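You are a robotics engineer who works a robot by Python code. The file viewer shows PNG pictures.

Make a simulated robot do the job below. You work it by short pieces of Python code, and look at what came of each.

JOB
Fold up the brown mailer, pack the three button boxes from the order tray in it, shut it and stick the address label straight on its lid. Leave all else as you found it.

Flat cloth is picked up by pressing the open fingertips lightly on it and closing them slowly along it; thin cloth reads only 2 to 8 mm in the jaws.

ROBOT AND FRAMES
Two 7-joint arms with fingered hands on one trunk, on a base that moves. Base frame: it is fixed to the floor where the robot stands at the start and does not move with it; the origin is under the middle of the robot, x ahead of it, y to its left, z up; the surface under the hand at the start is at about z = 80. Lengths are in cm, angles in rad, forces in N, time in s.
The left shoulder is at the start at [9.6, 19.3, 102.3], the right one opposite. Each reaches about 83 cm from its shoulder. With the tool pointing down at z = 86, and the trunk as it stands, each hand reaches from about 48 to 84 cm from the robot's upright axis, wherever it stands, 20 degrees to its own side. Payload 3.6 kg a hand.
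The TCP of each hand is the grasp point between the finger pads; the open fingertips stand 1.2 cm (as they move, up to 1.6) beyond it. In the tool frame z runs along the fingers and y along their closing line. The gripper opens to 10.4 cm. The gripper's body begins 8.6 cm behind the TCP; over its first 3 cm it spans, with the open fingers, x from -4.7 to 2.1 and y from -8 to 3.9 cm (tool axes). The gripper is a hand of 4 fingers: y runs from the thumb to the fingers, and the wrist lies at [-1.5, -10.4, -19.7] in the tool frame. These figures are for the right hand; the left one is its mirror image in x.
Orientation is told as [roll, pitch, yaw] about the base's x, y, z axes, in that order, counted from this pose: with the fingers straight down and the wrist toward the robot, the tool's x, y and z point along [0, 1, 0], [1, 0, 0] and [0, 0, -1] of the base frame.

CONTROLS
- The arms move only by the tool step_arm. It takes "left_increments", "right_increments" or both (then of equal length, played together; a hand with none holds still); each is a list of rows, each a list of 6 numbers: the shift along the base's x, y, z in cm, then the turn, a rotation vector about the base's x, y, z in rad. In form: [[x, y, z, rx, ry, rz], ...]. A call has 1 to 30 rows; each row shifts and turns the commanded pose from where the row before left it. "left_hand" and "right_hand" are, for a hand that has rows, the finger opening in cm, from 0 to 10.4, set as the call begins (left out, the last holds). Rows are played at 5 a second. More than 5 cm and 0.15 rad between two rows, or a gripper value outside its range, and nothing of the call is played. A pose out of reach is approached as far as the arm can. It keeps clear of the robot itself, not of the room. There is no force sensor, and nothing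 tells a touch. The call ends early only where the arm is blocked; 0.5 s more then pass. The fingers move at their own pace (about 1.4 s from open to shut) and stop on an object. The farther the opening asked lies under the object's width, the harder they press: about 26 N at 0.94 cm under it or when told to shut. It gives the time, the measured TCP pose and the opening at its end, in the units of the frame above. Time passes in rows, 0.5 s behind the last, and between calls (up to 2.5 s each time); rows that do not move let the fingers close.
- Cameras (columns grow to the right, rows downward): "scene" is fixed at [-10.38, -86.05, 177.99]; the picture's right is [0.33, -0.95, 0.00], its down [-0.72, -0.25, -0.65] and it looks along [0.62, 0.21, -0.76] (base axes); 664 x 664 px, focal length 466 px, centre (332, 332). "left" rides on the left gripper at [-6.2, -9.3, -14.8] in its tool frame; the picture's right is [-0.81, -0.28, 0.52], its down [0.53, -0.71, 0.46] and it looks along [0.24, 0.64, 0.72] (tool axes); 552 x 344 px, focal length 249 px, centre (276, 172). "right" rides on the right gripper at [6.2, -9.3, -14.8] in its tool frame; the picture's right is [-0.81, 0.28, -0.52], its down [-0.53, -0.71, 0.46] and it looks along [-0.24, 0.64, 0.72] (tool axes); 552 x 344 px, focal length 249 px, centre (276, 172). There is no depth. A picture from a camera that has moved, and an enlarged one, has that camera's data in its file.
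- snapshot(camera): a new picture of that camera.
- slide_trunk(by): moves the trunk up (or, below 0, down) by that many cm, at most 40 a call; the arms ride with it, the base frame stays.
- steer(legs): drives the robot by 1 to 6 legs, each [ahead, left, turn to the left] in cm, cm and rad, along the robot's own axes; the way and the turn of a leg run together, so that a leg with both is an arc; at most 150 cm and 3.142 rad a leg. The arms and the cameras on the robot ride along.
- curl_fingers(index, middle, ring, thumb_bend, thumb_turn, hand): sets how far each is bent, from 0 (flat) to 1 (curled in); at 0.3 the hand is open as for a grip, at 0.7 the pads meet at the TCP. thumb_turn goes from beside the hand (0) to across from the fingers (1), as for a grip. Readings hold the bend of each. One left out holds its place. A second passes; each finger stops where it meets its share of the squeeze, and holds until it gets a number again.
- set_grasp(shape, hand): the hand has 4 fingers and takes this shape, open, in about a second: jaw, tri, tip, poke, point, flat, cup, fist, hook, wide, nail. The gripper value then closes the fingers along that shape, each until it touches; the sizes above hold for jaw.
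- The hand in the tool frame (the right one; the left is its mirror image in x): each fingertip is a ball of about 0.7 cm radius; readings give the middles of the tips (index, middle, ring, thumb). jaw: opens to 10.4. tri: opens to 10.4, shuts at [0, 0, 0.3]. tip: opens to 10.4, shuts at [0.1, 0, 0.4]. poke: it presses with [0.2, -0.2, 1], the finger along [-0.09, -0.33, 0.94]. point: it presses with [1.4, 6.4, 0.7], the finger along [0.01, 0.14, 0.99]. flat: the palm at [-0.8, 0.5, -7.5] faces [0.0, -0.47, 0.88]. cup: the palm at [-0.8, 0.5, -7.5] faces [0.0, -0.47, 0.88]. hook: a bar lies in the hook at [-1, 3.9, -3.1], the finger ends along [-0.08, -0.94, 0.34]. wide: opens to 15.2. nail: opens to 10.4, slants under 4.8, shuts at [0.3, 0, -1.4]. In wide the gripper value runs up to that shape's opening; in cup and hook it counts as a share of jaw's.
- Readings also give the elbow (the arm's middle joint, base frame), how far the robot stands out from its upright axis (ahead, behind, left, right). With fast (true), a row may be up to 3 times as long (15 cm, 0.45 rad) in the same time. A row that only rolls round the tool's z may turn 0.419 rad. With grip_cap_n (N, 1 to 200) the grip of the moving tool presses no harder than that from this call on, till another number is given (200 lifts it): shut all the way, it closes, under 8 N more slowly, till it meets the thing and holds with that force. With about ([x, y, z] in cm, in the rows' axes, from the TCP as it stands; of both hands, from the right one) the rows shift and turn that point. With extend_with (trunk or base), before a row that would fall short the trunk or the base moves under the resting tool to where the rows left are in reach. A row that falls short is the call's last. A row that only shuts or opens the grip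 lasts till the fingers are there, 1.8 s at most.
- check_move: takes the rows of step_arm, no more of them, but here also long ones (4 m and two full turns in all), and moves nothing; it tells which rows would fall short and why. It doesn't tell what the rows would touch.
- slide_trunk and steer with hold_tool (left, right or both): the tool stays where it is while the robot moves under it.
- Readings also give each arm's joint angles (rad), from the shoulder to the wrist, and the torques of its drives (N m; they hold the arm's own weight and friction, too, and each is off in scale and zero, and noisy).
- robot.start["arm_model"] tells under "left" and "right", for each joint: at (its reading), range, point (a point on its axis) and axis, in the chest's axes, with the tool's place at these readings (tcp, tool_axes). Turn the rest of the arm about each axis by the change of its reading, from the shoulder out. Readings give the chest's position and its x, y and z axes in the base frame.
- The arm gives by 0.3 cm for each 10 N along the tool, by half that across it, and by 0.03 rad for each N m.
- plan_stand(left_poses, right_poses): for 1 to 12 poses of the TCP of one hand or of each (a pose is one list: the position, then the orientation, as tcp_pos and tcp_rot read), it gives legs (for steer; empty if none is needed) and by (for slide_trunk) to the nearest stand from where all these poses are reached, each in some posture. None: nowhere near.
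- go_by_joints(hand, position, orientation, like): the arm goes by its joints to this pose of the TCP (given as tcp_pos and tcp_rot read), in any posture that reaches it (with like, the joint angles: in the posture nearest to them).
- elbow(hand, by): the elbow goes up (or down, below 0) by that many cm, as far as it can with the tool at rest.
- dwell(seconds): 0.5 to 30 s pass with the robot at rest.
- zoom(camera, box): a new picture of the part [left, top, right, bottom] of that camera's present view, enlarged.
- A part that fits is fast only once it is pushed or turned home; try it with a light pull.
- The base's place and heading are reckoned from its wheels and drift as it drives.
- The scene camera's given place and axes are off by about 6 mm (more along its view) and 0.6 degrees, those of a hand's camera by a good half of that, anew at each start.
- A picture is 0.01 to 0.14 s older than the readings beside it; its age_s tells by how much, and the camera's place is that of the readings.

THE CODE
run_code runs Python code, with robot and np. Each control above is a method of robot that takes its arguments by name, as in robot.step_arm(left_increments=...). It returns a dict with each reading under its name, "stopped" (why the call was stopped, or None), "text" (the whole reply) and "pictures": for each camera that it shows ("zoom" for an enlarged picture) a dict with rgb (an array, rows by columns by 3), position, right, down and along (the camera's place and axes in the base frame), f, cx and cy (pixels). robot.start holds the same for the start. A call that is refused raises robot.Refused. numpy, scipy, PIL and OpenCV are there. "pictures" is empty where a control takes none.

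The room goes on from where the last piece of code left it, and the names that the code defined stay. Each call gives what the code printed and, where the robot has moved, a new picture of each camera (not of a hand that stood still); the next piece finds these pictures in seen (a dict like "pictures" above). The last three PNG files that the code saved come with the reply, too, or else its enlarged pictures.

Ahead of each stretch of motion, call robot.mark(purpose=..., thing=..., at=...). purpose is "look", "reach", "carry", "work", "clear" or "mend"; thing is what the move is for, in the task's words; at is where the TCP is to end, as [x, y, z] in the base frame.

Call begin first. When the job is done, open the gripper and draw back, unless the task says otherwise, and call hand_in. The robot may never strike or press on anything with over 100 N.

Request:
begin()

```text
The code runs in /workdir/runs/start0.
time_s: 0.0
left_tcp_pos: [41.7, -4.06, 102.3]
left_tcp_rot: [-0.001, 0.0, -0.002]
left_opening: 10.35
left_shape: jaw
left_bend: [0.3, 0.3, 0.3, 0.3, 0.97]
left_fingertips: [[-0.62, 5.77, 0.34], [1.09, 5.94, 0.39], [2.74, 5.98, -0.05], [-0.01, -5.8, 0.24]]
left_joint angles: [2.52, 0.232, -1.152, 2.032, 1.405, -2.011, 1.693]
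left_joint torques: [16.72, 1.86, 6.02, -2.75, -0.45, -0.07, -0.06]
left_elbow: [38.81, 23.85, 112.79]
right_tcp_pos: [28.74, -39.08, 105.33]
right_tcp_rot: [0.0, 0.0, 0.0]
right_opening: 10.35
right_shape: jaw
right_bend: [0.3, 0.3, 0.3, 0.3, 0.97]
right_fingertips: [[0.55, 5.84, 0.29], [-1.1, 5.97, 0.37], [-2.79, 5.89, -0.03], [0.06, -5.86, 0.25]]
right_joint angles: [-0.044, 1.379, 1.854, 2.204, 1.857, -2.011, 0.499]
right_joint torques: [2.44, 8.51, 1.87, -1.92, -0.37, 0.7, 0.14]
right_elbow: [7.08, -50.45, 100.2]
trunk travel left (down, up): [-25.0, 28.6]
robot x, y, heading: [-0.05, 0.34, -0.0]
stands out: [49.4, 29.2, 30.6, 56.9]
chest position: [7.96, 0.11, 103.46]
chest axes: [[0.8012, 0.0, -0.5984], [0.0, 1.0, 0.0], [0.5984, 0.0, 0.8012]]
at 0 s; pictures: scene, right, left
```

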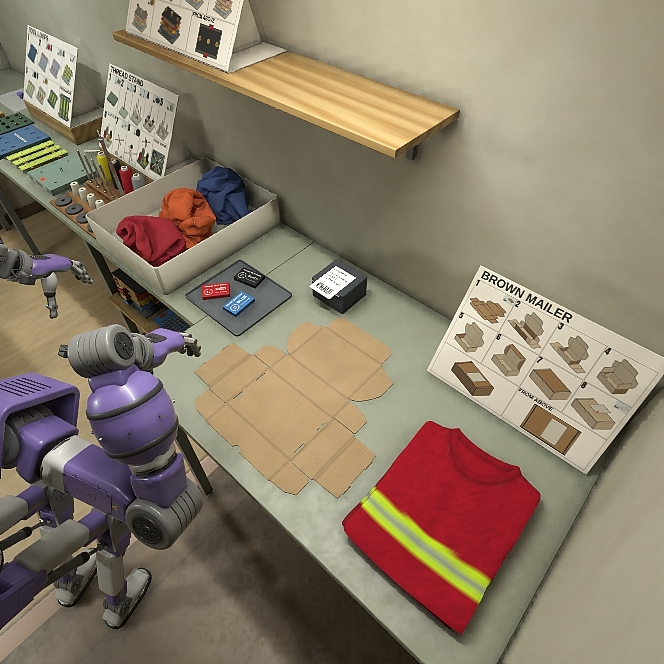

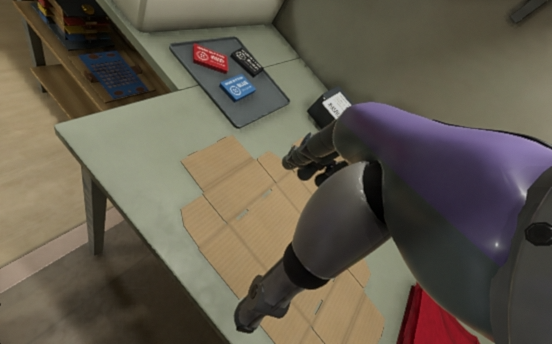

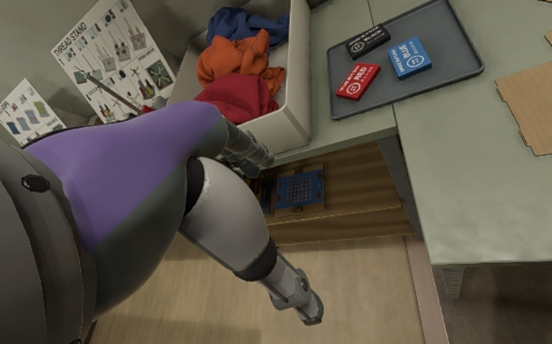

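```python
from PIL import Image
import json
def save(p, name):
    Image.fromarray(p['rgb']).save(name)
r=robot.zoom(camera='scene', box=[420,250,664,494]); save(r['pictures']['zoom'],'card.png')
r=robot.zoom(camera='scene', box=[180,300,410,530]); save(r['pictures']['zoom'],'flat.png'); zflat=r['pictures']['zoom']
r=robot.zoom(camera='scene', box=[180,200,380,400]); save(r['pictures']['zoom'],'tray.png'); ztray=r['pictures']['zoom']
print({k:v for k,v in zflat.items() if k!='rgb'}, zflat['rgb'].shape)
print(robot.start['arm_model'])
print(robot.start.keys())
```

```text
{'position': array([-10.38, -86.05, 177.99]), 'right': array([ 0.3255, -0.9455,  0.    ]), 'down': array([-0.717 , -0.2468, -0.652 ]), 'along': array([ 0.6164,  0.2122, -0.7583]), 'f': 1344.9, 'cx': 438.8, 'cy': 92.4, 'age_s': 0.07} (664, 664, 3)
{'left': {'at': [2.52043, 0.23195, -1.15139, 2.03191, 1.40569, -2.0101, 1.69297], 'range': [[-1.15192, 2.96706], [-0.40143, 2.56563], [-2.56563, 2.56563], [0.03491, 2.51327], [-2.86234, 2.86234], [-2.00713, 2.00713], [-3.00197, 3.00197]], 'point': [[2.0, 12.46, 0.0], [2.0, 19.26, 0.0], [7.3, 21.41, 7.41], [19.06, 23.84, 25.88], [16.23, 15.01, 28.6], [7.63, -2.59, 28.85], [12.91, -2.59, 27.31]], 'axis': [[0.0, -1.0, 0.0], [-0.8132, 0.0, 0.582], [-0.5665, -0.2298, -0.7914], [0.7972, -0.3962, -0.4555], [0.4391, 0.8983, -0.0129], [-0.2777, 0.122, -0.9529], [-0.9601, -0.0001, 0.2798]], 'slides': [False, False, False, False, False, False, False], 'tcp': [27.8, -4.08, 19.29], 'tool_axes': [[0.0, 1.0, 0.0001], [0.8012, -0.0001, 0.5984], [0.5984, 0.0001, -0.8012]]}, 'right': {'at': [-0.04433, 1.37794, 1.85354, 2.20418, 1.85755, -2.0101, 0.49829], 'range': [[-1.15192, 2.96706], [-0.40143, 2.56563], [-2.56563, 2.56563], [0.03491, 2.51327], [-2.86234, 2.86234], [-2.00713,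 2.00713], [-3.00197, 3.00197]], 'point': [[2.0, -12.46, 0.0], [2.0, -19.26, 0.0], [1.92, -28.45, -1.79], [1.04, -50.42, -3.19], [-1.1, -49.06, 6.14], [-4.74, -40.59, 23.41], [0.54, -40.59, 21.87]], 'axis': [[0.0, -1.0, 0.0], [-0.999, 0.0, 0.0443], [-0.0085, -0.9815, -0.1914], [-0.9715, 0.0535, -0.231], [-0.1859, 0.4326, 0.8822], [0.1338, -0.8784, 0.4589], [0.9601, 0.0001, -0.2797]], 'slides': [False, False, False, False, False, False, False], 'tcp': [15.43, -39.08, 13.86], 'tool_axes': [[-0.0001, 1.0, 0.0], [0.8012, 0.0001, 0.5984], [0.5984, 0.0001, -0.8012]]}}
dict_keys(['stopped', 'text', 'time_s', 'left_tcp_pos', 'left_tcp_rot', 'left_opening', 'left_shape', 'left_bend', 'left_fingertips', 'left_joint angles', 'left_joint torques', 'left_elbow', 'right_tcp_pos', 'right_tcp_rot', 'right_opening', 'right_shape', 'right_bend', 'right_fingertips', 'right_joint angles', 'right_joint torques', 'right_elbow', 'trunk travel left (down, up)', 'robot x, y, heading', 'stands out', 'chest position', 'chest axes', 'pictures', 'arm_model'])
at 0 s; pictures: card.png, flat.png, tray.png
```

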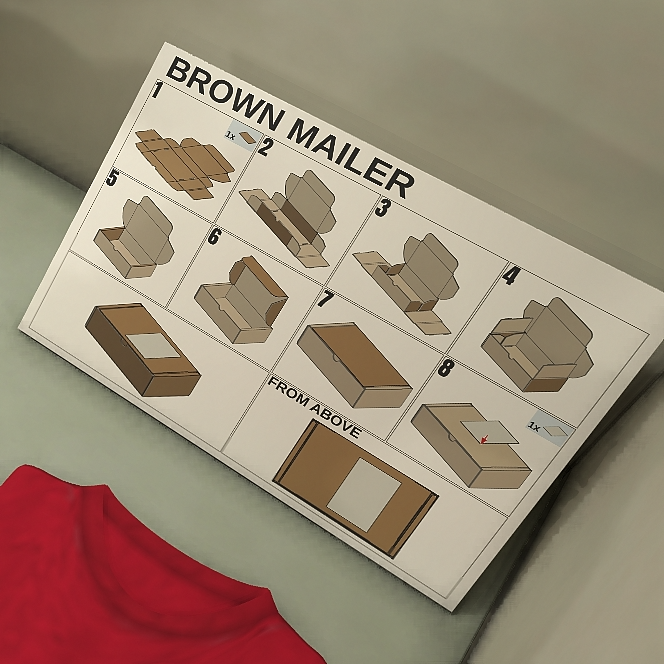

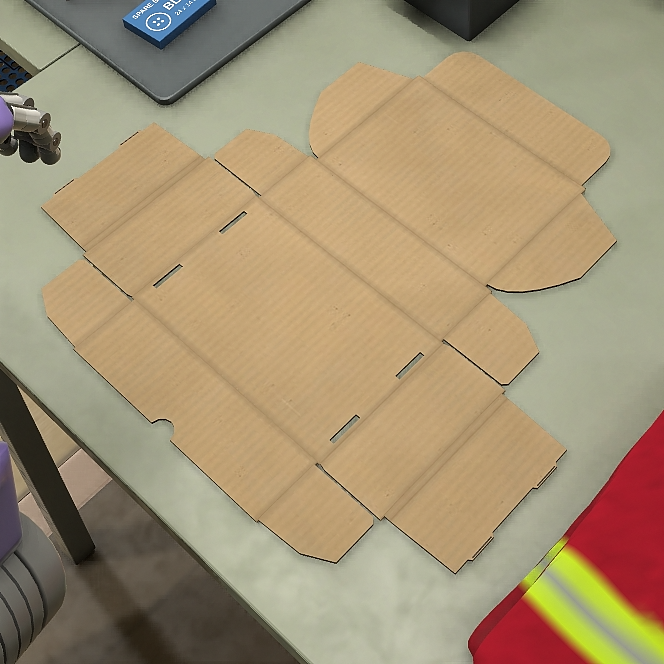

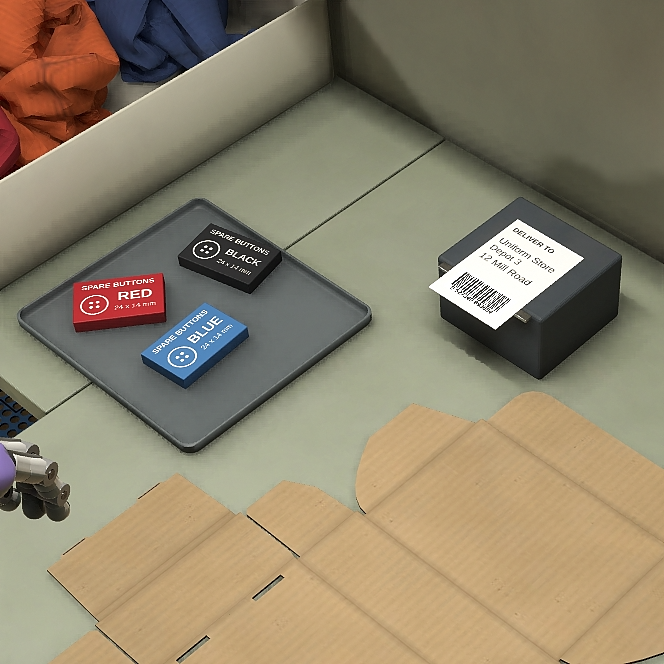

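```python
r=robot.zoom(camera='scene', box=[445,275,555,385]); save(r['pictures']['zoom'],'card1.png')
r=robot.zoom(camera='scene', box=[535,320,650,435]); save(r['pictures']['zoom'],'card2.png')
r=robot.zoom(camera='scene', box=[500,355,625,480]); save(r['pictures']['zoom'],'card3.png')
```

```text
at 0 s; pictures: card1.png, card2.png, card3.png
```

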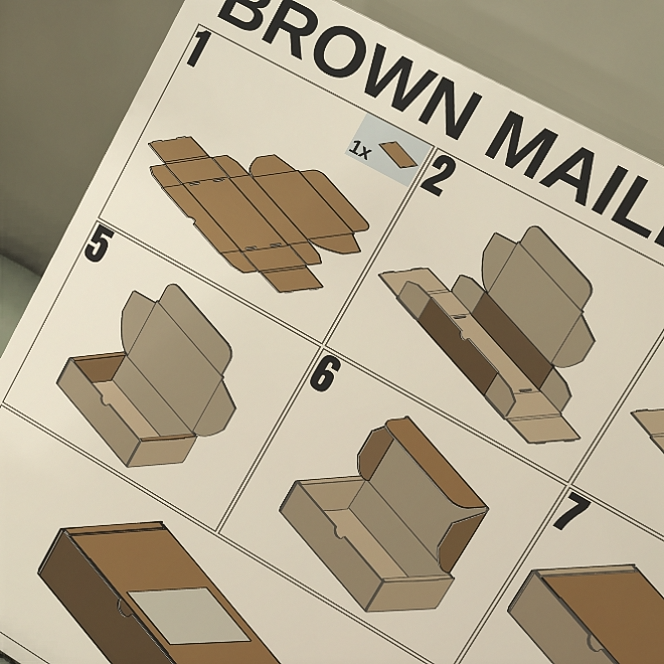

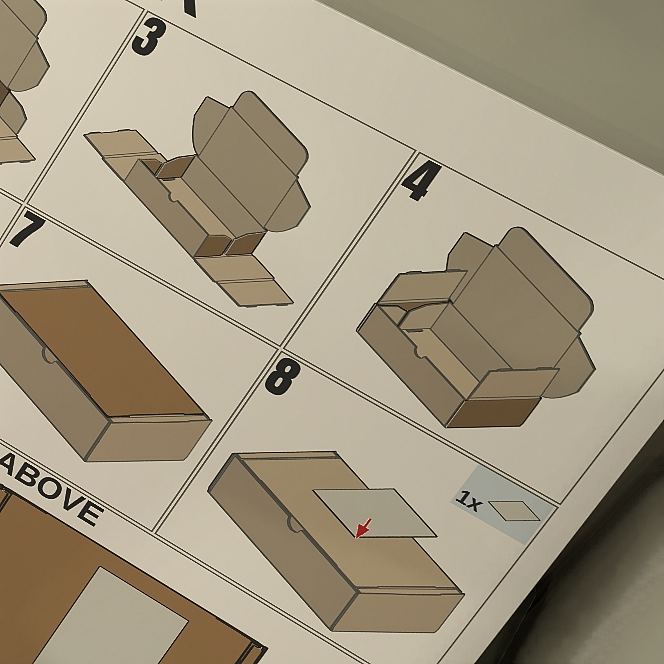

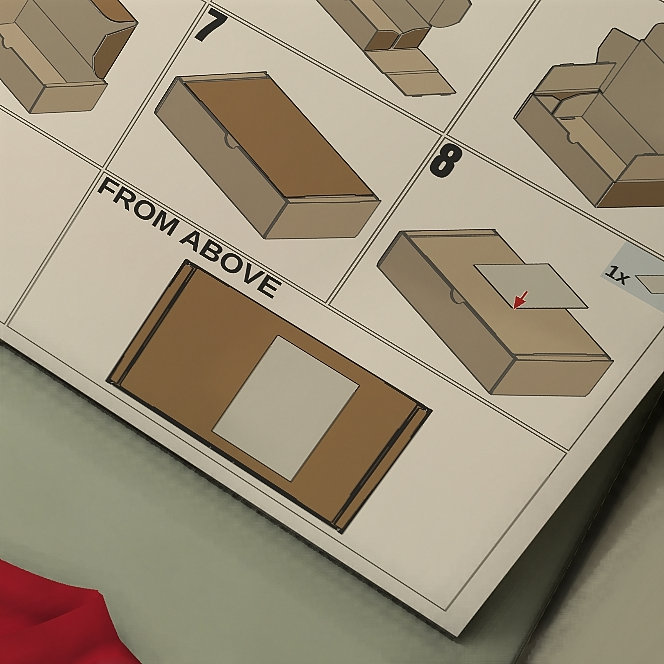

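```python
import cv2
from scipy.spatial.transform import Rotation as Rot
def ray(p,u,v):
    d=np.array(p['along'])+np.array(p['right'])*(u-p['cx'])/p['f']+np.array(p['down'])*(v-p['cy'])/p['f']
    return np.array(p['position'],float), d/np.linalg.norm(d)
def unproj(p,u,v,z=80):
    o,d=ray(p,u,v); return o+d*(z-o[2])/d[2]
def proj(p,P):
    P=np.asarray(P,float)-np.array(p['position'])
    w=P@np.array(p['along'])
    return np.stack([p['cx']+p['f']*(P@np.array(p['right']))/w, p['cy']+p['f']*(P@np.array(p['down']))/w],-1)
def tri(obs):
    A=np.zeros((3,3));b=np.zeros(3)
    for p,u,v in obs:
        o,d=ray(p,u,v);M=np.eye(3)-np.outer(d,d);A+=M;b+=M@o
    X=np.linalg.solve(A,b)
    return X,[float(np.linalg.norm(np.cross(X-ray(p,u,v)[0],ray(p,u,v)[1]))) for p,u,v in obs]
def topview(p,x0,x1,y0,y1,z=80,s=12,grid=5):
    # up = +x, left = +y
    xs=np.arange(x1,x0,-1/s); ys=np.arange(y1,y0,-1/s)
    X,Y=np.meshgrid(xs,ys,indexing='ij')
    uv=proj(p,np.stack([X,Y,np.full_like(X,z)],-1)).astype(np.float32)
    im=cv2.remap(p['rgb'],uv[...,0],uv[...,1],cv2.INTER_CUBIC).copy()
    if grid:
        for x in np.arange(np.ceil(x0/grid)*grid,x1,grid):
            r_=int((x1-x)*s); cv2.line(im,(0,r_),(8,r_),(255,255,0),1); cv2.putText(im,'%g'%x,(10,r_+4),0,0.4,(255,255,0),1)
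            for y in np.arange(np.ceil(y0/grid)*grid,y1,grid):
                cv2.circle(im,(int((y1-y)*s),r_),1,(0,0,255),-1)
        for y in np.arange(np.ceil(y0/grid)*grid,y1,grid):
            c=int((y1-y)*s); cv2.line(im,(c,0),(c,8),(255,255,0),1); cv2.putText(im,'%g'%y,(c-12,20),0,0.4,(255,255,0),1)
    return im
P0=robot.start['pictures']
Image.fromarray(topview(P0['scene'],20,110,-100,15,s=8)).save('top_scene.png')
Image.fromarray(topview(zflat,25,85,-72,-10,s=15)).save('top_flat.png')
Image.fromarray(topview(P0['right'],20,110,-100,15,s=8)).save('top_right.png')
```

```text
at 0 s; pictures: top_scene.png, top_flat.png, top_right.png
```

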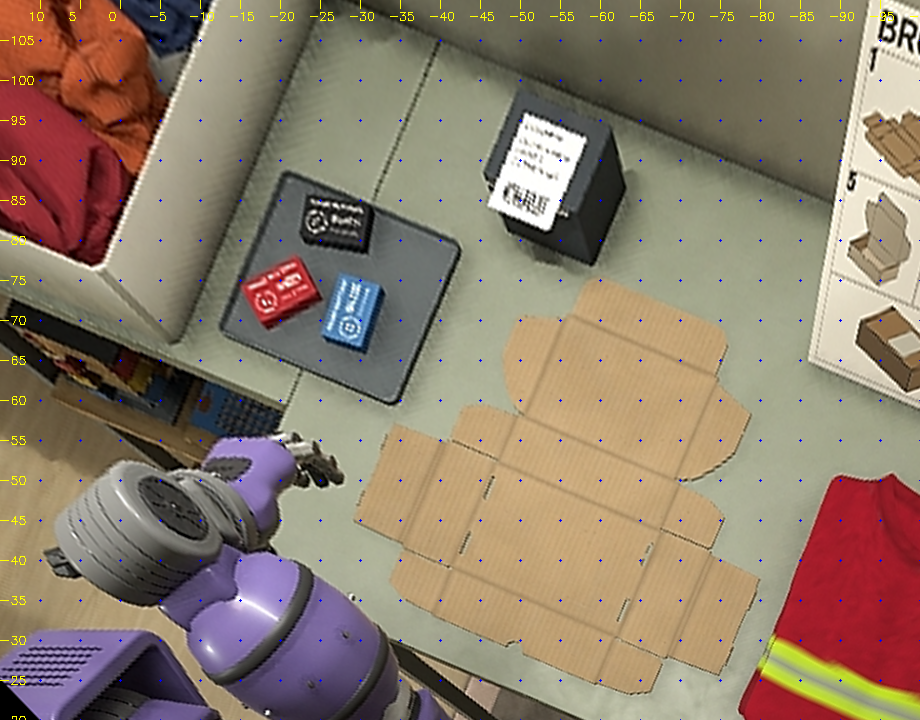

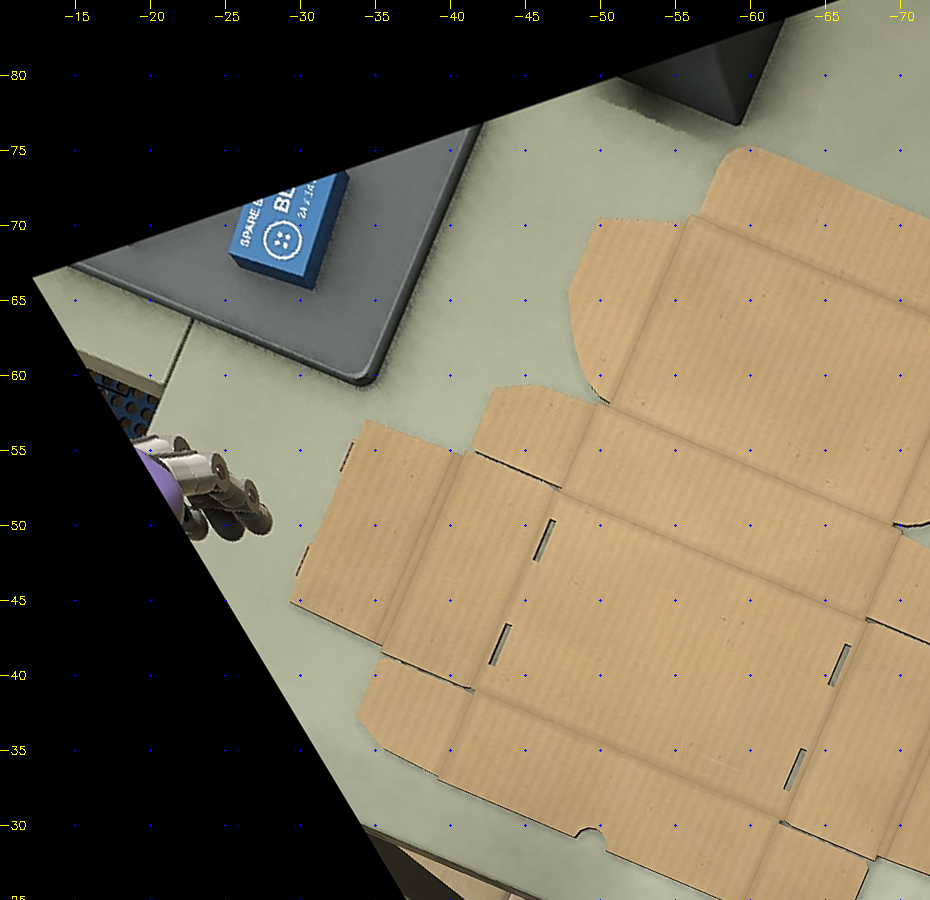

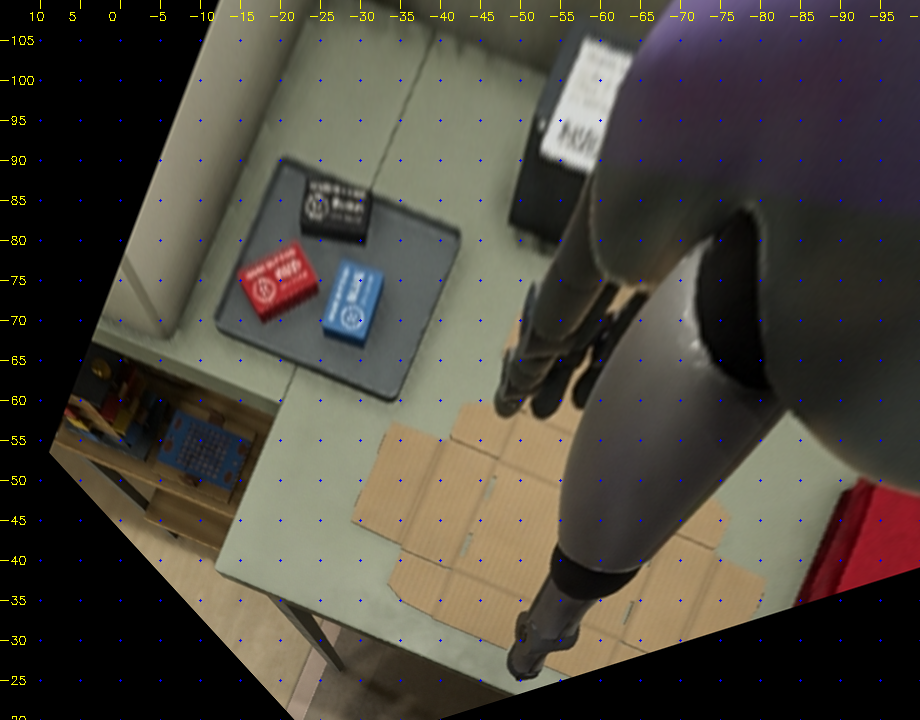

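```python
class Fr:
    def __init__(s,c,yaw): s.c=np.array([c[0],c[1],0.]); s.yaw=yaw; s.R=Rot.from_euler('z',yaw).as_matrix()
    def w(s,p): return np.asarray(p,float)@s.R.T+s.c
    def l(s,P): return (np.asarray(P,float)-s.c)@s.R
B=Fr((41.3,-54.7),-0.407)
def boxview(p,F,u0,u1,v0,v1,z=80,s=18,grid=5):
    xs=np.arange(u1,u0,-1/s); ys=np.arange(v1,v0,-1/s)
    X,Y=np.meshgrid(xs,ys,indexing='ij')
    uv=proj(p,F.w(np.stack([X,Y,np.full_like(X,z)],-1))).astype(np.float32)
    im=cv2.remap(p['rgb'],uv[...,0],uv[...,1],cv2.INTER_CUBIC).copy()
    if grid:
        for x in np.arange(np.ceil(u0/grid)*grid,u1,grid):
            r_=int(round((u1-x)*s)); cv2.line(im,(0,r_),(8,r_),(255,255,0),1); cv2.putText(im,'%g'%x,(10,r_+4),0,0.4,(255,255,0),1)
            for y in np.arange(np.ceil(v0/grid)*grid,v1,grid):
                cv2.circle(im,(int(round((v1-y)*s)),r_),1,(0,0,255),-1)
        for y in np.arange(np.ceil(v0/grid)*grid,v1,grid):
            c=int(round((v1-y)*s)); cv2.line(im,(c,0),(c,8),(255,255,0),1); cv2.putText(im,'%g'%y,(c-12,20),0,0.4,(255,255,0),1)
    return im
Image.fromarray(boxview(zflat,B,-20,38,-29,29,z=80.2,s=18)).save('b_flat.png')
r=robot.zoom(camera='scene', box=[270,400,385,515]); zR=r['pictures']['zoom']; save(zR,'zR.png')
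r=robot.zoom(camera='scene', box=[185,325,300,440]); zL=r['pictures']['zoom']; save(zL,'zL.png')
```

```text
at 0 s; pictures: b_flat.png, zR.png, zL.png
```

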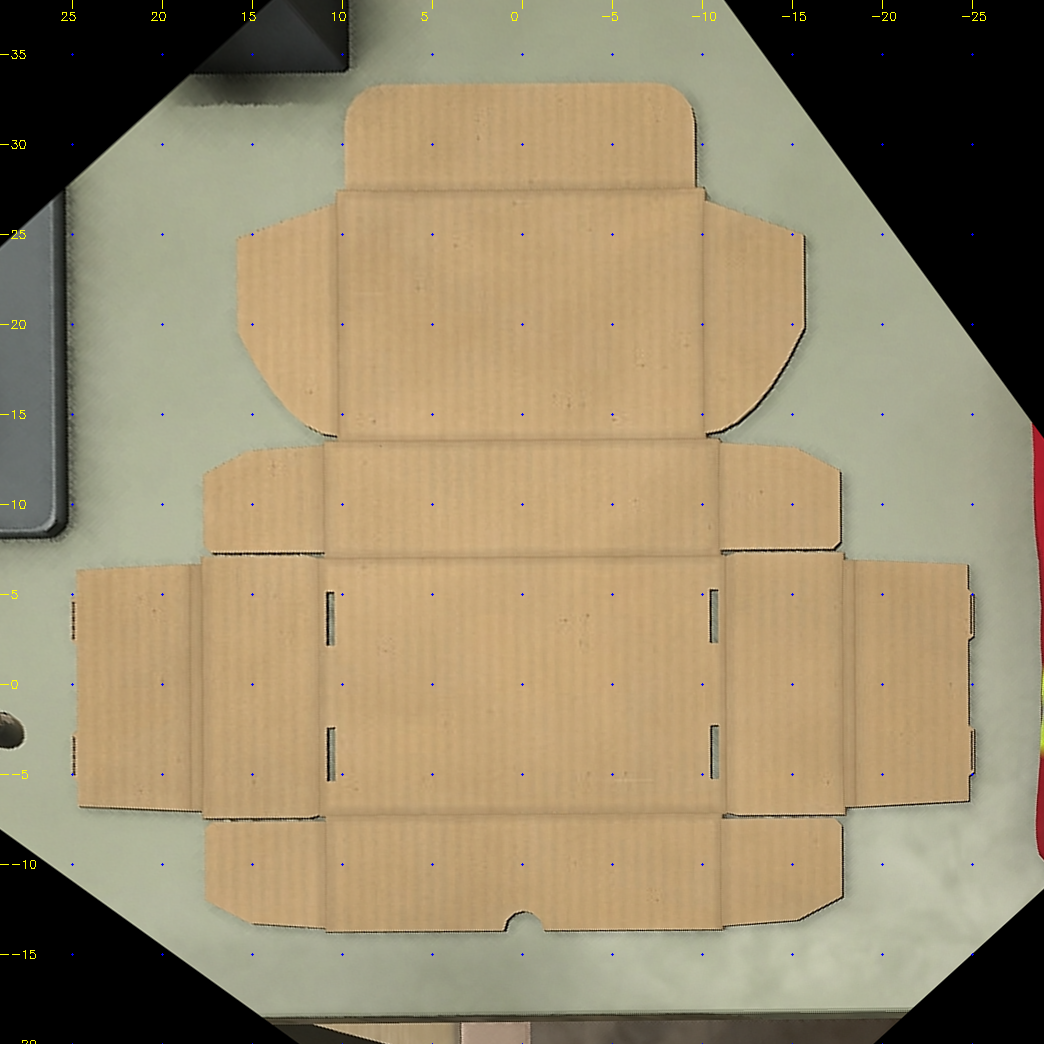

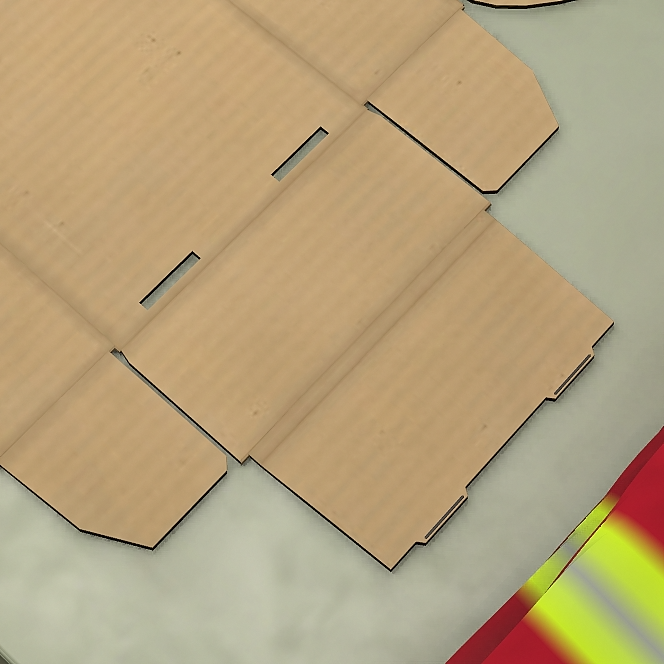

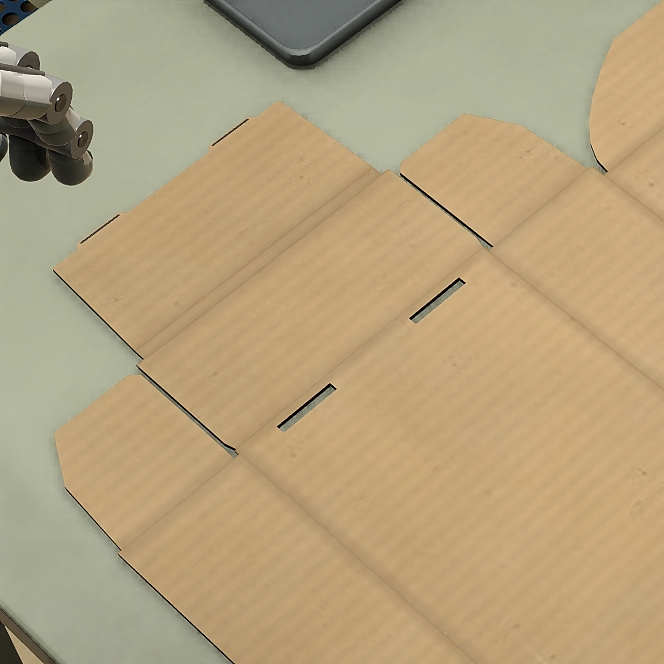

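```python
r=robot.zoom(camera='scene', box=[0,225,111,336]); save(r['pictures']['zoom'],'h1.png')
r=robot.zoom(camera='right', box=[205,255,345,343]); save(r['pictures']['zoom'],'h2.png')
r=robot.zoom(camera='right', box=[255,115,375,195]); save(r['pictures']['zoom'],'h3.png')
```

```text
at 0 s; pictures: h1.png, h2.png, h3.png
```

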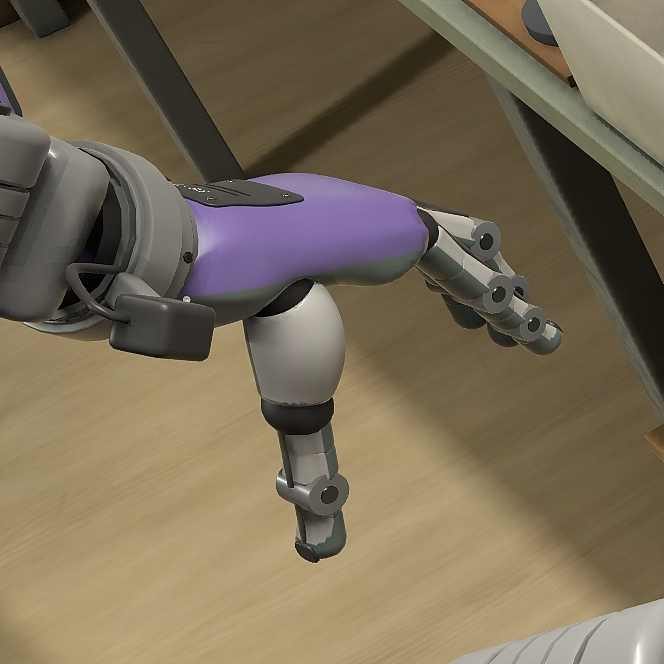

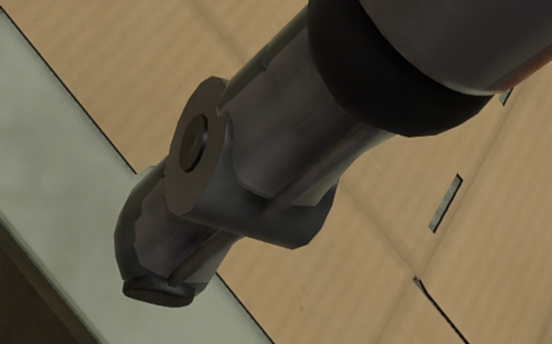

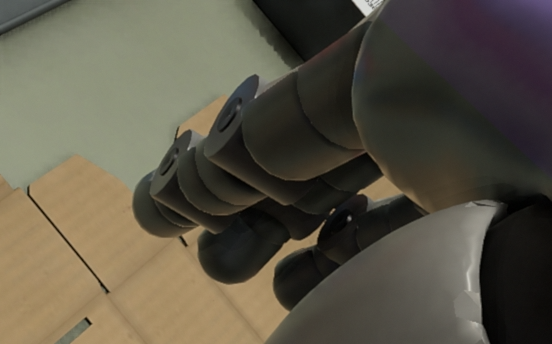

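```python
from scipy.optimize import least_squares
AM=robot.start['arm_model']
R0=np.array([[0,1,0],[1,0,0],[0,0,-1.]]).T
def rpy2R(rpy): return Rot.from_euler('xyz',rpy).as_matrix()@R0
def R2rpy(R): return Rot.from_matrix(R@R0.T).as_euler('xyz')
def rodr(a,t):
    K=np.array([[0,-a[2],a[1]],[a[2],0,-a[0]],[-a[1],a[0],0]]); return np.eye(3)+np.sin(t)*K+(1-np.cos(t))*K@K
_M={h:dict(at=np.array(AM[h]['at']),pt=np.array(AM[h]['point']),ax=np.array([np.array(a)/np.linalg.norm(a) for a in AM[h]['axis']]),tcp=np.array(AM[h]['tcp']),T=np.array(AM[h]['tool_axes']).T,rg=np.array(AM[h]['range'])) for h in AM}
def fk(h,q):
    m=_M[h];R=np.eye(3);t=np.zeros(3);pts=[];axs=[]
    for i in range(7):
        pts.append(R@m['pt'][i]+t);axs.append(R@m['ax'][i])
        Ri=rodr(m['ax'][i],q[i]-m['at'][i]); t=t+R@(m['pt'][i]-Ri@m['pt'][i]); R=R@Ri
    return R@m['tcp']+t,R@m['T'],np.array(pts),np.array(axs)
def ik(h,p,R,q0,it=60,marg=0.02):
    m=_M[h];q=np.array(q0,float);lo=m['rg'][:,0]+marg;hi=m['rg'][:,1]-marg;q=np.clip(q,lo,hi)
    for k in range(it):
        pp,RR,pts,axs=fk(h,q)
        e=np.r_[p-pp,20*Rot.from_matrix(R@RR.T).as_rotvec()]
        if np.linalg.norm(e)<0.05: break
        J=np.vstack([np.cross(axs,pp-pts).T,20*axs.T])
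        w=np.ones(7)
        for _ in range(3):
            Jw=J*w; dq=w*(Jw.T@np.linalg.solve(Jw@Jw.T+1.0*np.eye(6),e))
            bad=((q<=lo+1e-6)&(dq<0))|((q>=hi-1e-6)&(dq>0))
            if not bad.any(): break
            w[bad]=0
        n=np.abs(dq).max()
        if n>0.3: dq*=0.3/n
        q=np.clip(q+dq,lo,hi)
    return q,np.linalg.norm(e),pts
CP=np.array(robot.start['chest position']);CR=np.array(robot.start['chest axes']).T
print(CR, CR@fk('left',_M['left']['at'])[0]+CP, CR@fk('left',_M['left']['at'])[2].T+CP[:,None])
def Rt(yaw=0,pitch=0,roll=0):
    # degrees; pitch>0: fingers point more ahead (tool z toward tool y); roll about the heading
    return Rot.from_euler('z',yaw,degrees=True).as_matrix()@Rot.from_euler('x',roll,degrees=True).as_matrix()@Rot.from_euler('y',-pitch,degrees=True).as_matrix()@R0
seeds=[[2.52,0.232,-1.152,2.032,1.405,-2.0,1.693],[1.3,0.8,-1.0,1.3,0,-1,0],[1.0,1.2,-1.5,1.5,-1.5,-1.5,-0.5],[1.5,0.5,-0.5,1.0,1.0,-1.0,1.0],[1.5,0.5,-0.5,1.0,-1.0,1.0,1.0]]
def reach(h,P,R):
    best=None
    for s in seeds:
        s=np.array(s,float)
        if h=='right': s=s*np.array([1,1,-1,1,-1,1,-1])
        q,e,pts=ik(h,CR.T@(np.array(P)-CP),CR.T@R,s)
        if best is None or e<best[1]: best=(q,e,pts)
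        if e<0.1: break
    return best
for pitch in (0,30):
  for x,y in [(45,0),(45,15),(55,0),(55,15),(55,25),(65,0),(65,15),(72,15)]:
    print(pitch,x,y,' '.join(('%4d'%yaw if reach('left',[x,y,82],Rt(yaw,pitch))[1]<0.1 else '   .') for yaw in range(-150,121,15)))
```

```text
[[ 0.8012  0.      0.5984]
 [ 0.      1.      0.    ]
 [-0.5984  0.      0.8012]] [ 41.776496  -3.97     102.279628] [[  9.5624     9.5624    18.242904  38.717464  38.077716  31.336996
   34.645796]
 [ 12.57      19.37      21.52      23.95      15.12      -2.48
   -2.48    ]
 [102.2632   102.2632   105.028572 112.789552 116.662288 122.008828
  117.615428]]
0 45 0 -150 -135 -120 -105  -90  -75  -60  -45  -30  -15    0   15   30   45   60   75   90  105  120
0 45 15 -150 -135 -120 -105  -90  -75  -60  -45  -30  -15    0   15   30   45   60   75   90  105  120
0 55 0 -150 -135 -120 -105  -90  -75  -60  -45  -30  -15    0   15   30   45   60   75   90  105  120
0 55 15 -150 -135 -120 -105  -90  -75  -60  -45  -30  -15    0   15   30   45   60   75   90  105  120
0 55 25 -150 -135 -120 -105  -90  -75  -60  -45  -30  -15    0   15   30   45   60   75   90  105  120
0 65 0    .    .    . -105  -90  -75  -60  -45  -30  -15    0   15   30   45   60   75    .    .    .
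0 65 15    .    .    . -105  -90  -75  -60  -45  -30  -15    0   15   30   45   60   75   90  105    .
0 72 15    .    .    .    .    .    .  -60  -45  -30  -15    0   15   30   45   60   75    .    .    .
30 45 0 -150 -135 -120 -105  -90  -75  -60  -45    .    .    0   15   30   45   60    .    .    .    .
30 45 15 -150 -135 -120 -105  -90  -75  -60  -45    .    .    .    .    .   45   60   75   90    .  120
30 55 0    .    . -120 -105  -90  -75  -60  -45  -30  -15    0   15   30   45   60    .    .    .    .
30 55 15    .    . -120 -105  -90  -75  -60  -45  -30  -15    0   15   30   45   60   75   90    .    .
30 55 25    .    .    . -105  -90  -75  -60  -45  -30  -15    0   15   30   45   60   75   90  105    .
30 65 0    .    .    .    .  -90  -75  -60  -45  -30  -15    0   15   30   45   60    .    .    .    .
30 65 15    .    .    .    .  -90  -75  -60  -45  -30  -15    0   15   30   45   60   75   90    .    .
30 72 15    .    .    .    .    .    .  -60  -45  -30  -15    0   15   30   45   60    .    .    .    .
at 0 s; pictures: none, as the robot has not moved
```

```python
def leg_to(cur,tgt):
    th=tgt[2]-cur[2]; d=Rot.from_euler('z',-cur[2]).as_matrix()[:2,:2]@(np.array(tgt[:2])-np.array(cur[:2]))
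    if abs(th)<1e-4: return [float(d[0]),float(d[1]),float(th)]
    A=np.array([[np.sin(th),-(1-np.cos(th))],[1-np.cos(th),np.sin(th)]])/th
    a=np.linalg.solve(A,d); return [float(a[0]),float(a[1]),float(th)]
tg=B.w([-56.5,0,0]); leg=leg_to(robot.start['robot x, y, heading'],[tg[0],tg[1],-0.405]); print(tg,leg)
robot.mark(purpose='reach',thing='brown mailer',at=[float(x) for x in B.w([-15,-4,102])])
S=robot.steer(legs=[leg]); print(S['text'])
```

```text
[-10.58465749 -32.33412606   0.        ] [-3.7737561724161317, -34.35955402276575, -0.405]
time_s: 3.7
left_tcp_pos: [26.56, -52.25, 102.23]
left_tcp_rot: [0.001, 0.0, -0.411]
left_opening: 10.35
left_shape: jaw
left_bend: [0.3, 0.3, 0.3, 0.3, 0.97]
left_fingertips: [[-0.62, 5.77, 0.34], [1.09, 5.94, 0.39], [2.74, 5.98, -0.05], [-0.01, -5.8, 0.24]]
left_joint angles: [2.52, 0.232, -1.152, 2.032, 1.405, -2.011, 1.693]
left_joint torques: [15.93, 2.15, 6.28, -2.76, -0.45, 0.01, -0.07]
left_elbow: [34.84, -25.51, 112.73]
right_tcp_pos: [0.45, -79.17, 105.36]
right_tcp_rot: [-0.001, 0.001, -0.41]
right_opening: 10.35
right_shape: jaw
right_bend: [0.3, 0.3, 0.3, 0.3, 0.97]
right_fingertips: [[0.55, 5.84, 0.29], [-1.1, 5.97, 0.37], [-2.79, 5.89, -0.03], [0.06, -5.86, 0.25]]
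right_joint angles: [-0.044, 1.377, 1.854, 2.204, 1.857, -2.011, 0.499]
right_joint torques: [2.16, 8.92, 1.96, -1.96, -0.39, 0.69, 0.13]
right_elbow: [-23.9, -80.87, 100.23]
trunk travel left (down, up): [-25.0, 28.6]
robot x, y, heading: [-9.79, -32.14, -0.411]
stands out: [49.4, 29.2, 30.7, 56.8]
chest position: [-2.93, -35.09, 103.41]
chest axes: [[0.7346, -0.3196, -0.5985], [0.3987, 0.9171, -0.0003], [0.549, -0.2384, 0.8011]]
at 4 s; pictures: scene, right, left
```

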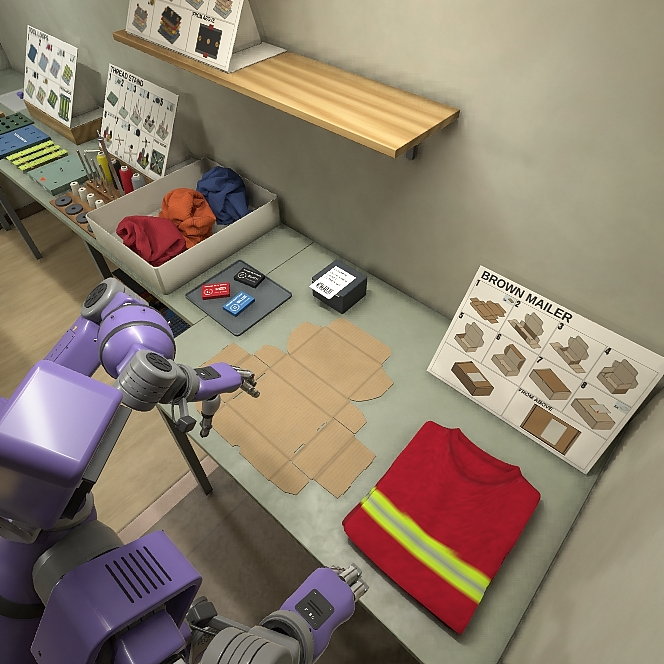

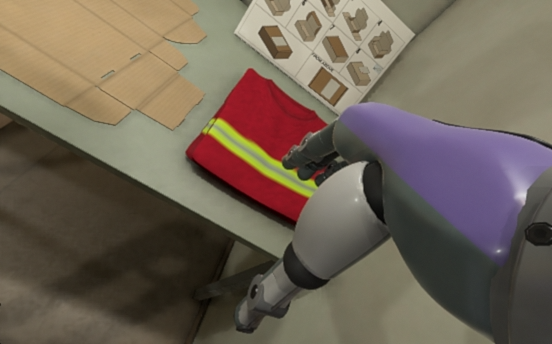

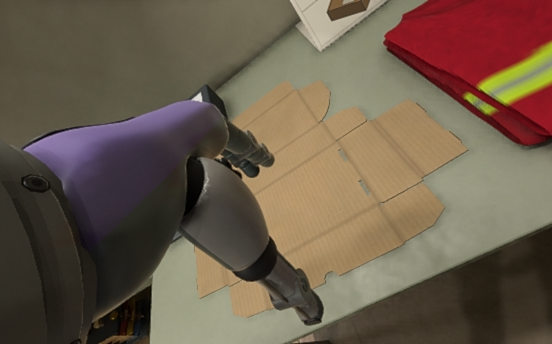

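```python
robot.mark(purpose='reach',thing='brown mailer',at=[float(x) for x in B.w([0,8,81])])
S=robot.set_grasp(shape='point',hand='left')
S=robot.set_grasp(shape='nail',hand='right'); print(S['text'])
pl=robot.snapshot(camera='left')['pictures']['left']; pr=robot.snapshot(camera='right')['pictures']['right']
a=boxview(pl,B,-20,38,-29,29,z=80.2,s=12); b=boxview(pr,B,-20,38,-29,29,z=80.2,s=12)
Image.fromarray(np.hstack([a,b])).save('b_hands.png')
r=robot.zoom(camera='scene', box=[280,540,391,651]); save(r['pictures']['zoom'],'h1.png')
r=robot.zoom(camera='scene', box=[165,340,276,451]); save(r['pictures']['zoom'],'h2.png')
```

```text
time_s: 6.2
left_tcp_pos: [26.5, -52.37, 102.34]
left_tcp_rot: [0.001, 0.0, -0.411]
left_opening: 0.0
left_shape: point
left_bend: [0.29, 1.0, 1.0, 0.98, 0.87]
left_fingertips: [[-1.37, 6.3, 0.01], [0.91, -0.68, -5.67], [2.48, -0.97, -6.08], [-1.89, 3.0, -2.67]]
left_joint angles: [2.52, 0.232, -1.152, 2.032, 1.405, -2.011, 1.693]
left_joint torques: [16.61, 1.83, 6.29, -2.79, -0.44, -0.05, -0.06]
left_elbow: [34.84, -25.51, 112.73]
right_tcp_pos: [0.41, -79.22, 105.35]
right_tcp_rot: [-0.001, 0.001, -0.41]
right_opening: 9.78
right_shape: nail
right_bend: [0.31, 0.9, 0.92, 0.33, 0.97]
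right_fingertips: [[0.01, 5.77, 0.17], [-0.86, -0.24, -4.31], [-2.51, -0.88, -4.91], [0.06, -5.86, 0.25]]
right_joint angles: [-0.044, 1.379, 1.854, 2.204, 1.857, -2.011, 0.499]
right_joint torques: [2.23, 8.67, 1.92, -1.98, -0.34, 0.7, 0.12]
right_elbow: [-23.9, -80.87, 100.23]
trunk travel left (down, up): [-25.0, 28.6]
robot x, y, heading: [-9.8, -32.17, -0.411]
stands out: [49.0, 29.2, 30.6, 56.9]
chest position: [-2.97, -35.14, 103.41]
chest axes: [[0.7347, -0.3195, -0.5984], [0.3988, 0.917, 0.0], [0.5487, -0.2387, 0.8012]]
at 7 s; pictures: scene, right, left, b_hands.png, h1.png, h2.png
```

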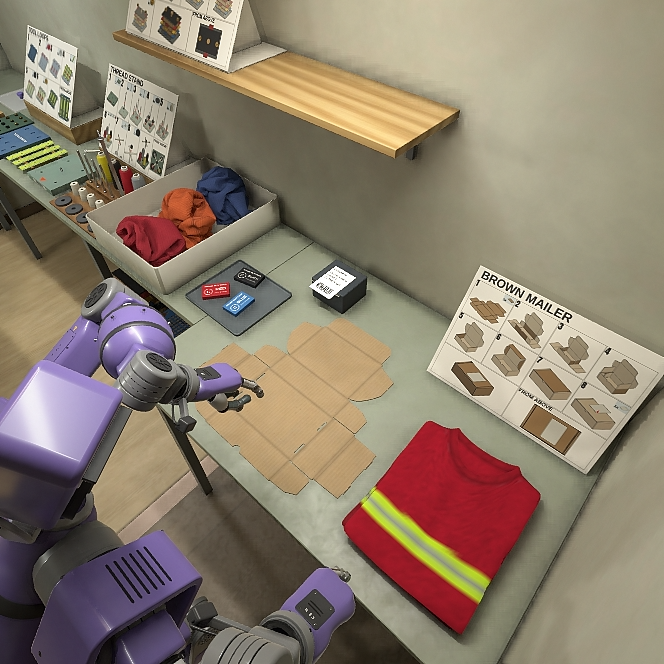

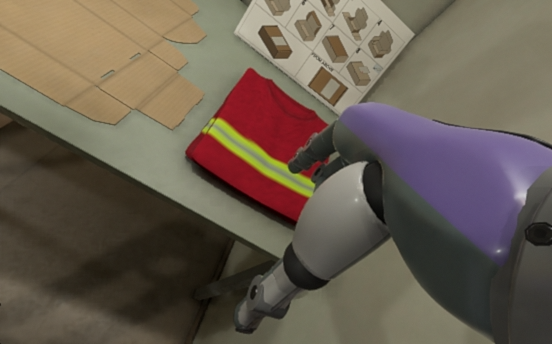

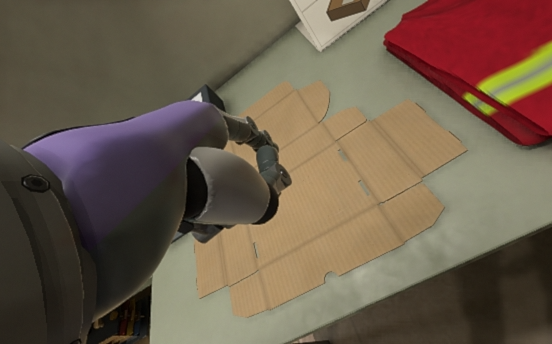

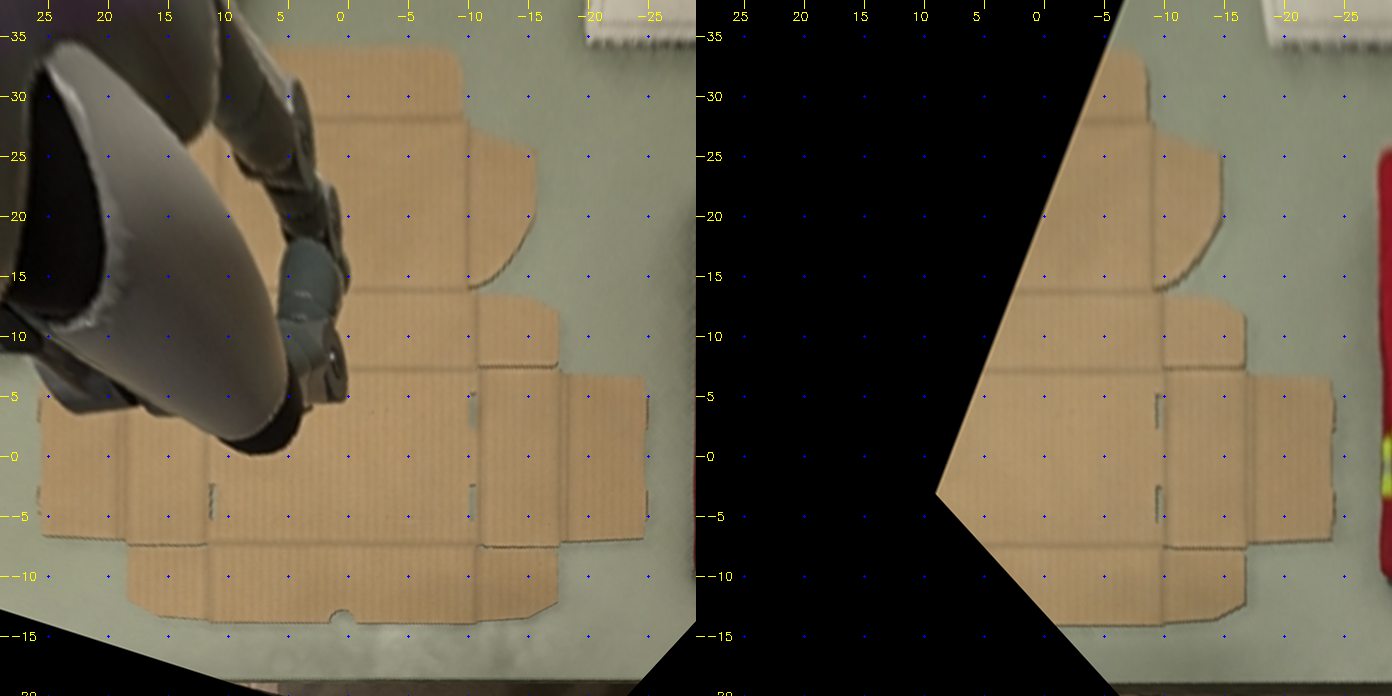

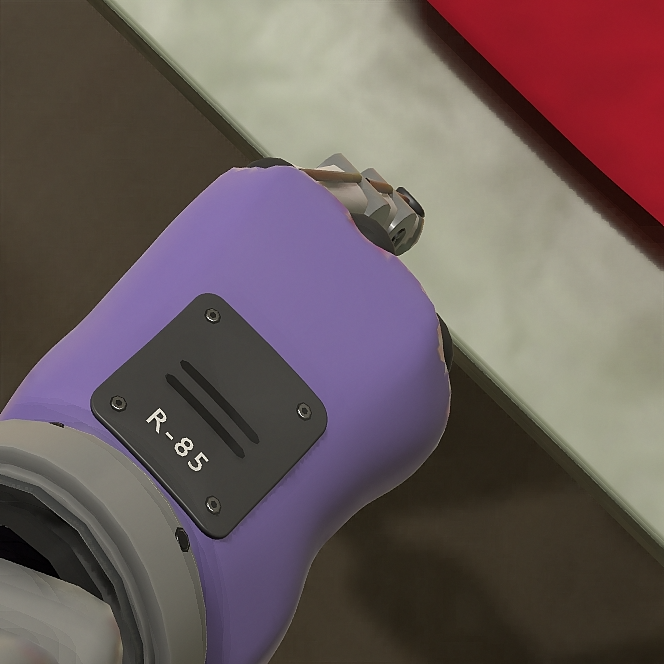

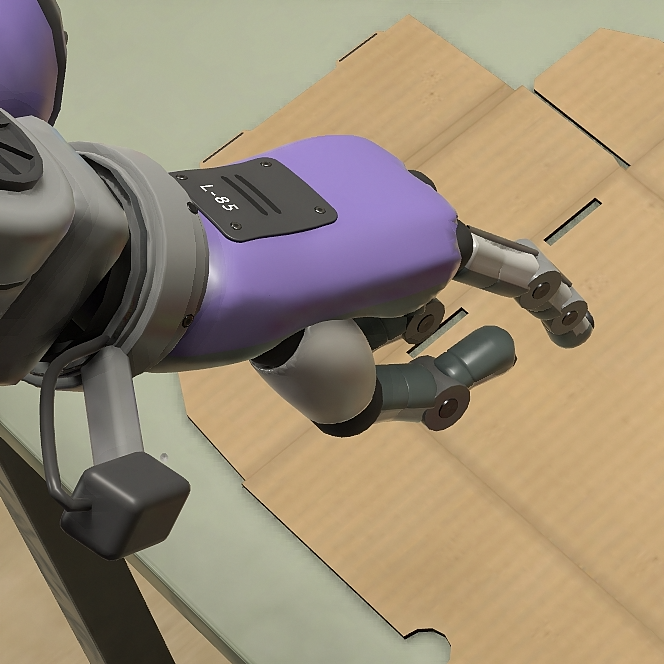

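```python
from scipy.spatial.transform import Slerp
np.set_printoptions(precision=2,suppress=True,linewidth=170)
HANDS=('left','right')
def meas(h,S_=None):
    S_=S_ or S
    return np.array(S_[h+'_tcp_pos'],float), rpy2R(S_[h+'_tcp_rot'])
CMD={h:meas(h) for h in HANDS}
def pose(pt,yaw=0,pitch=0,roll=0,tip=(0,0,0),F=None):
    F=F or B
    R=F.R@Rt(yaw,pitch,roll); return (F.w(pt)-R@np.array(tip,float),R)
def seg(a,b,n):
    sl=Slerp([0,1],Rot.from_matrix([a[1],b[1]]))
    return [(a[0]+(b[0]-a[0])*t,sl(t).as_matrix()) for t in np.linspace(0,1,n+1)[1:]]
def nrows(a,b,step,rs=0.14):
    return max(1,int(np.ceil(max(np.linalg.norm(b[0]-a[0])/step,np.linalg.norm(Rot.from_matrix(b[1]@a[1].T).as_rotvec())/rs)-1e-6)))
def path(h,wps,step=4.0,start=None):
    # wps: poses or (pose, step)
    out=[];cur=start or CMD[h]
    for w in wps:
        st=step
        if isinstance(w[0],tuple): w,st=w
        out+=seg(cur,w,nrows(cur,w,st));cur=w
    return out
def rows_of(h,ps):
    cur=CMD[h];rows=[]
    for p in ps:
        rows.append([float(x) for x in np.r_[p[0]-cur[0],Rot.from_matrix(p[1]@cur[1].T).as_rotvec()]]);cur=p
    return rows
def tips(h,S_=None):
    S_=S_ or S; p,R=meas(h,S_); return B.l(p+np.array(S_[h+'_fingertips'])@R.T)
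def rep():
    print('t',S['time_s'],'stopped',S['stopped'])
    for h in HANDS:
        p,R=meas(h)
        print(h,S[h+'_shape'],'open',S[h+'_opening'],'tcp',B.l(p),'err',(p-CMD[h][0])@B.R,'rerr',Rot.from_matrix(R@CMD[h][1].T).as_rotvec()@B.R*57.3,'elb',B.l(S[h+'_elbow']))
        print('   idx',tips(h)[0],'thb',tips(h)[3],'tool',S[h+'_fingertips'][0],S[h+'_fingertips'][3],'q',np.array(S[h+'_joint angles']))
def play(left=None,right=None,lh=None,rh=None,check=False,quiet=False,**kw):
    global S
    P={'left':left,'right':right};n=max(len(p) for p in P.values() if p)
    for h in HANDS:
        if P[h]: P[h]=list(P[h])+[P[h][-1]]*(n-len(P[h]))
    if check:
        a={h+'_increments':rows_of(h,P[h])[:30] for h in HANDS if P[h]}
        r=robot.check_move(**a); print(n,'rows:',r['text']); return r
    for i in range(0,n,30):
        a={h+'_increments':rows_of(h,P[h][i:i+30]) for h in HANDS if P[h]}
        if lh is not None and i==0: a['left_hand']=lh
        if rh is not None and i==0: a['right_hand']=rh
        S=robot.step_arm(**a,**kw)
        for h in HANDS:
            if P[h]: CMD[h]=P[h][i:i+30][-1]
        if S['stopped']:
            print('STOPPED',S['stopped']); print(S['text'][:600])
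            for h in HANDS:
                if P[h]: CMD[h]=meas(h)
            break
    if not quiet: rep()
    return S
def mark(purpose,thing,ps): robot.mark(purpose=purpose,thing=thing,at=[float(x) for x in (ps[-1][0] if isinstance(ps,list) else ps[0])])
PT={'left':(-1.37,6.3,0.0),'right':(1.37,6.3,0.0)}
L1=path('left',[pose([0,8,92],-60,10,tip=PT['left']),pose([1,8,84],-80,10,tip=PT['left'])])
R1=path('right',[pose([-16,-14,94],10,10,tip=(0,-2.7,-1)),pose([-15.5,-4,84.5],0,15,tip=(0,-2.7,-1))])
play(L1,R1,check=True)
```

```text
12 rows: right hand would fall short: row 4, 5, 6, 7, 8, 9, 10, 11, 12 (row 4: joint 4 at its end (1 is at the shoulder); short by 1.1 cm and 0.017 rad; the last pose is in reach with the trunk moved by 5.0 cm; with extend_with the robot looks for a place from which the rows are in reach)
left fingertips at the last pose, as now bent (base frame): [[45.4, -47.6, 83.9], [49.5, -40.5, 88.3], [51.1, -40.5, 88.8], [45.9, -43.9, 86.0]]
right fingertips at the last pose, as now bent (base frame): [[33.4, -55.5, 85.6], [26.5, -53.5, 88.7], [25.3, -54.7, 89.4], [22.9, -51.0, 82.5]]
at 9 s; pictures: scene
```

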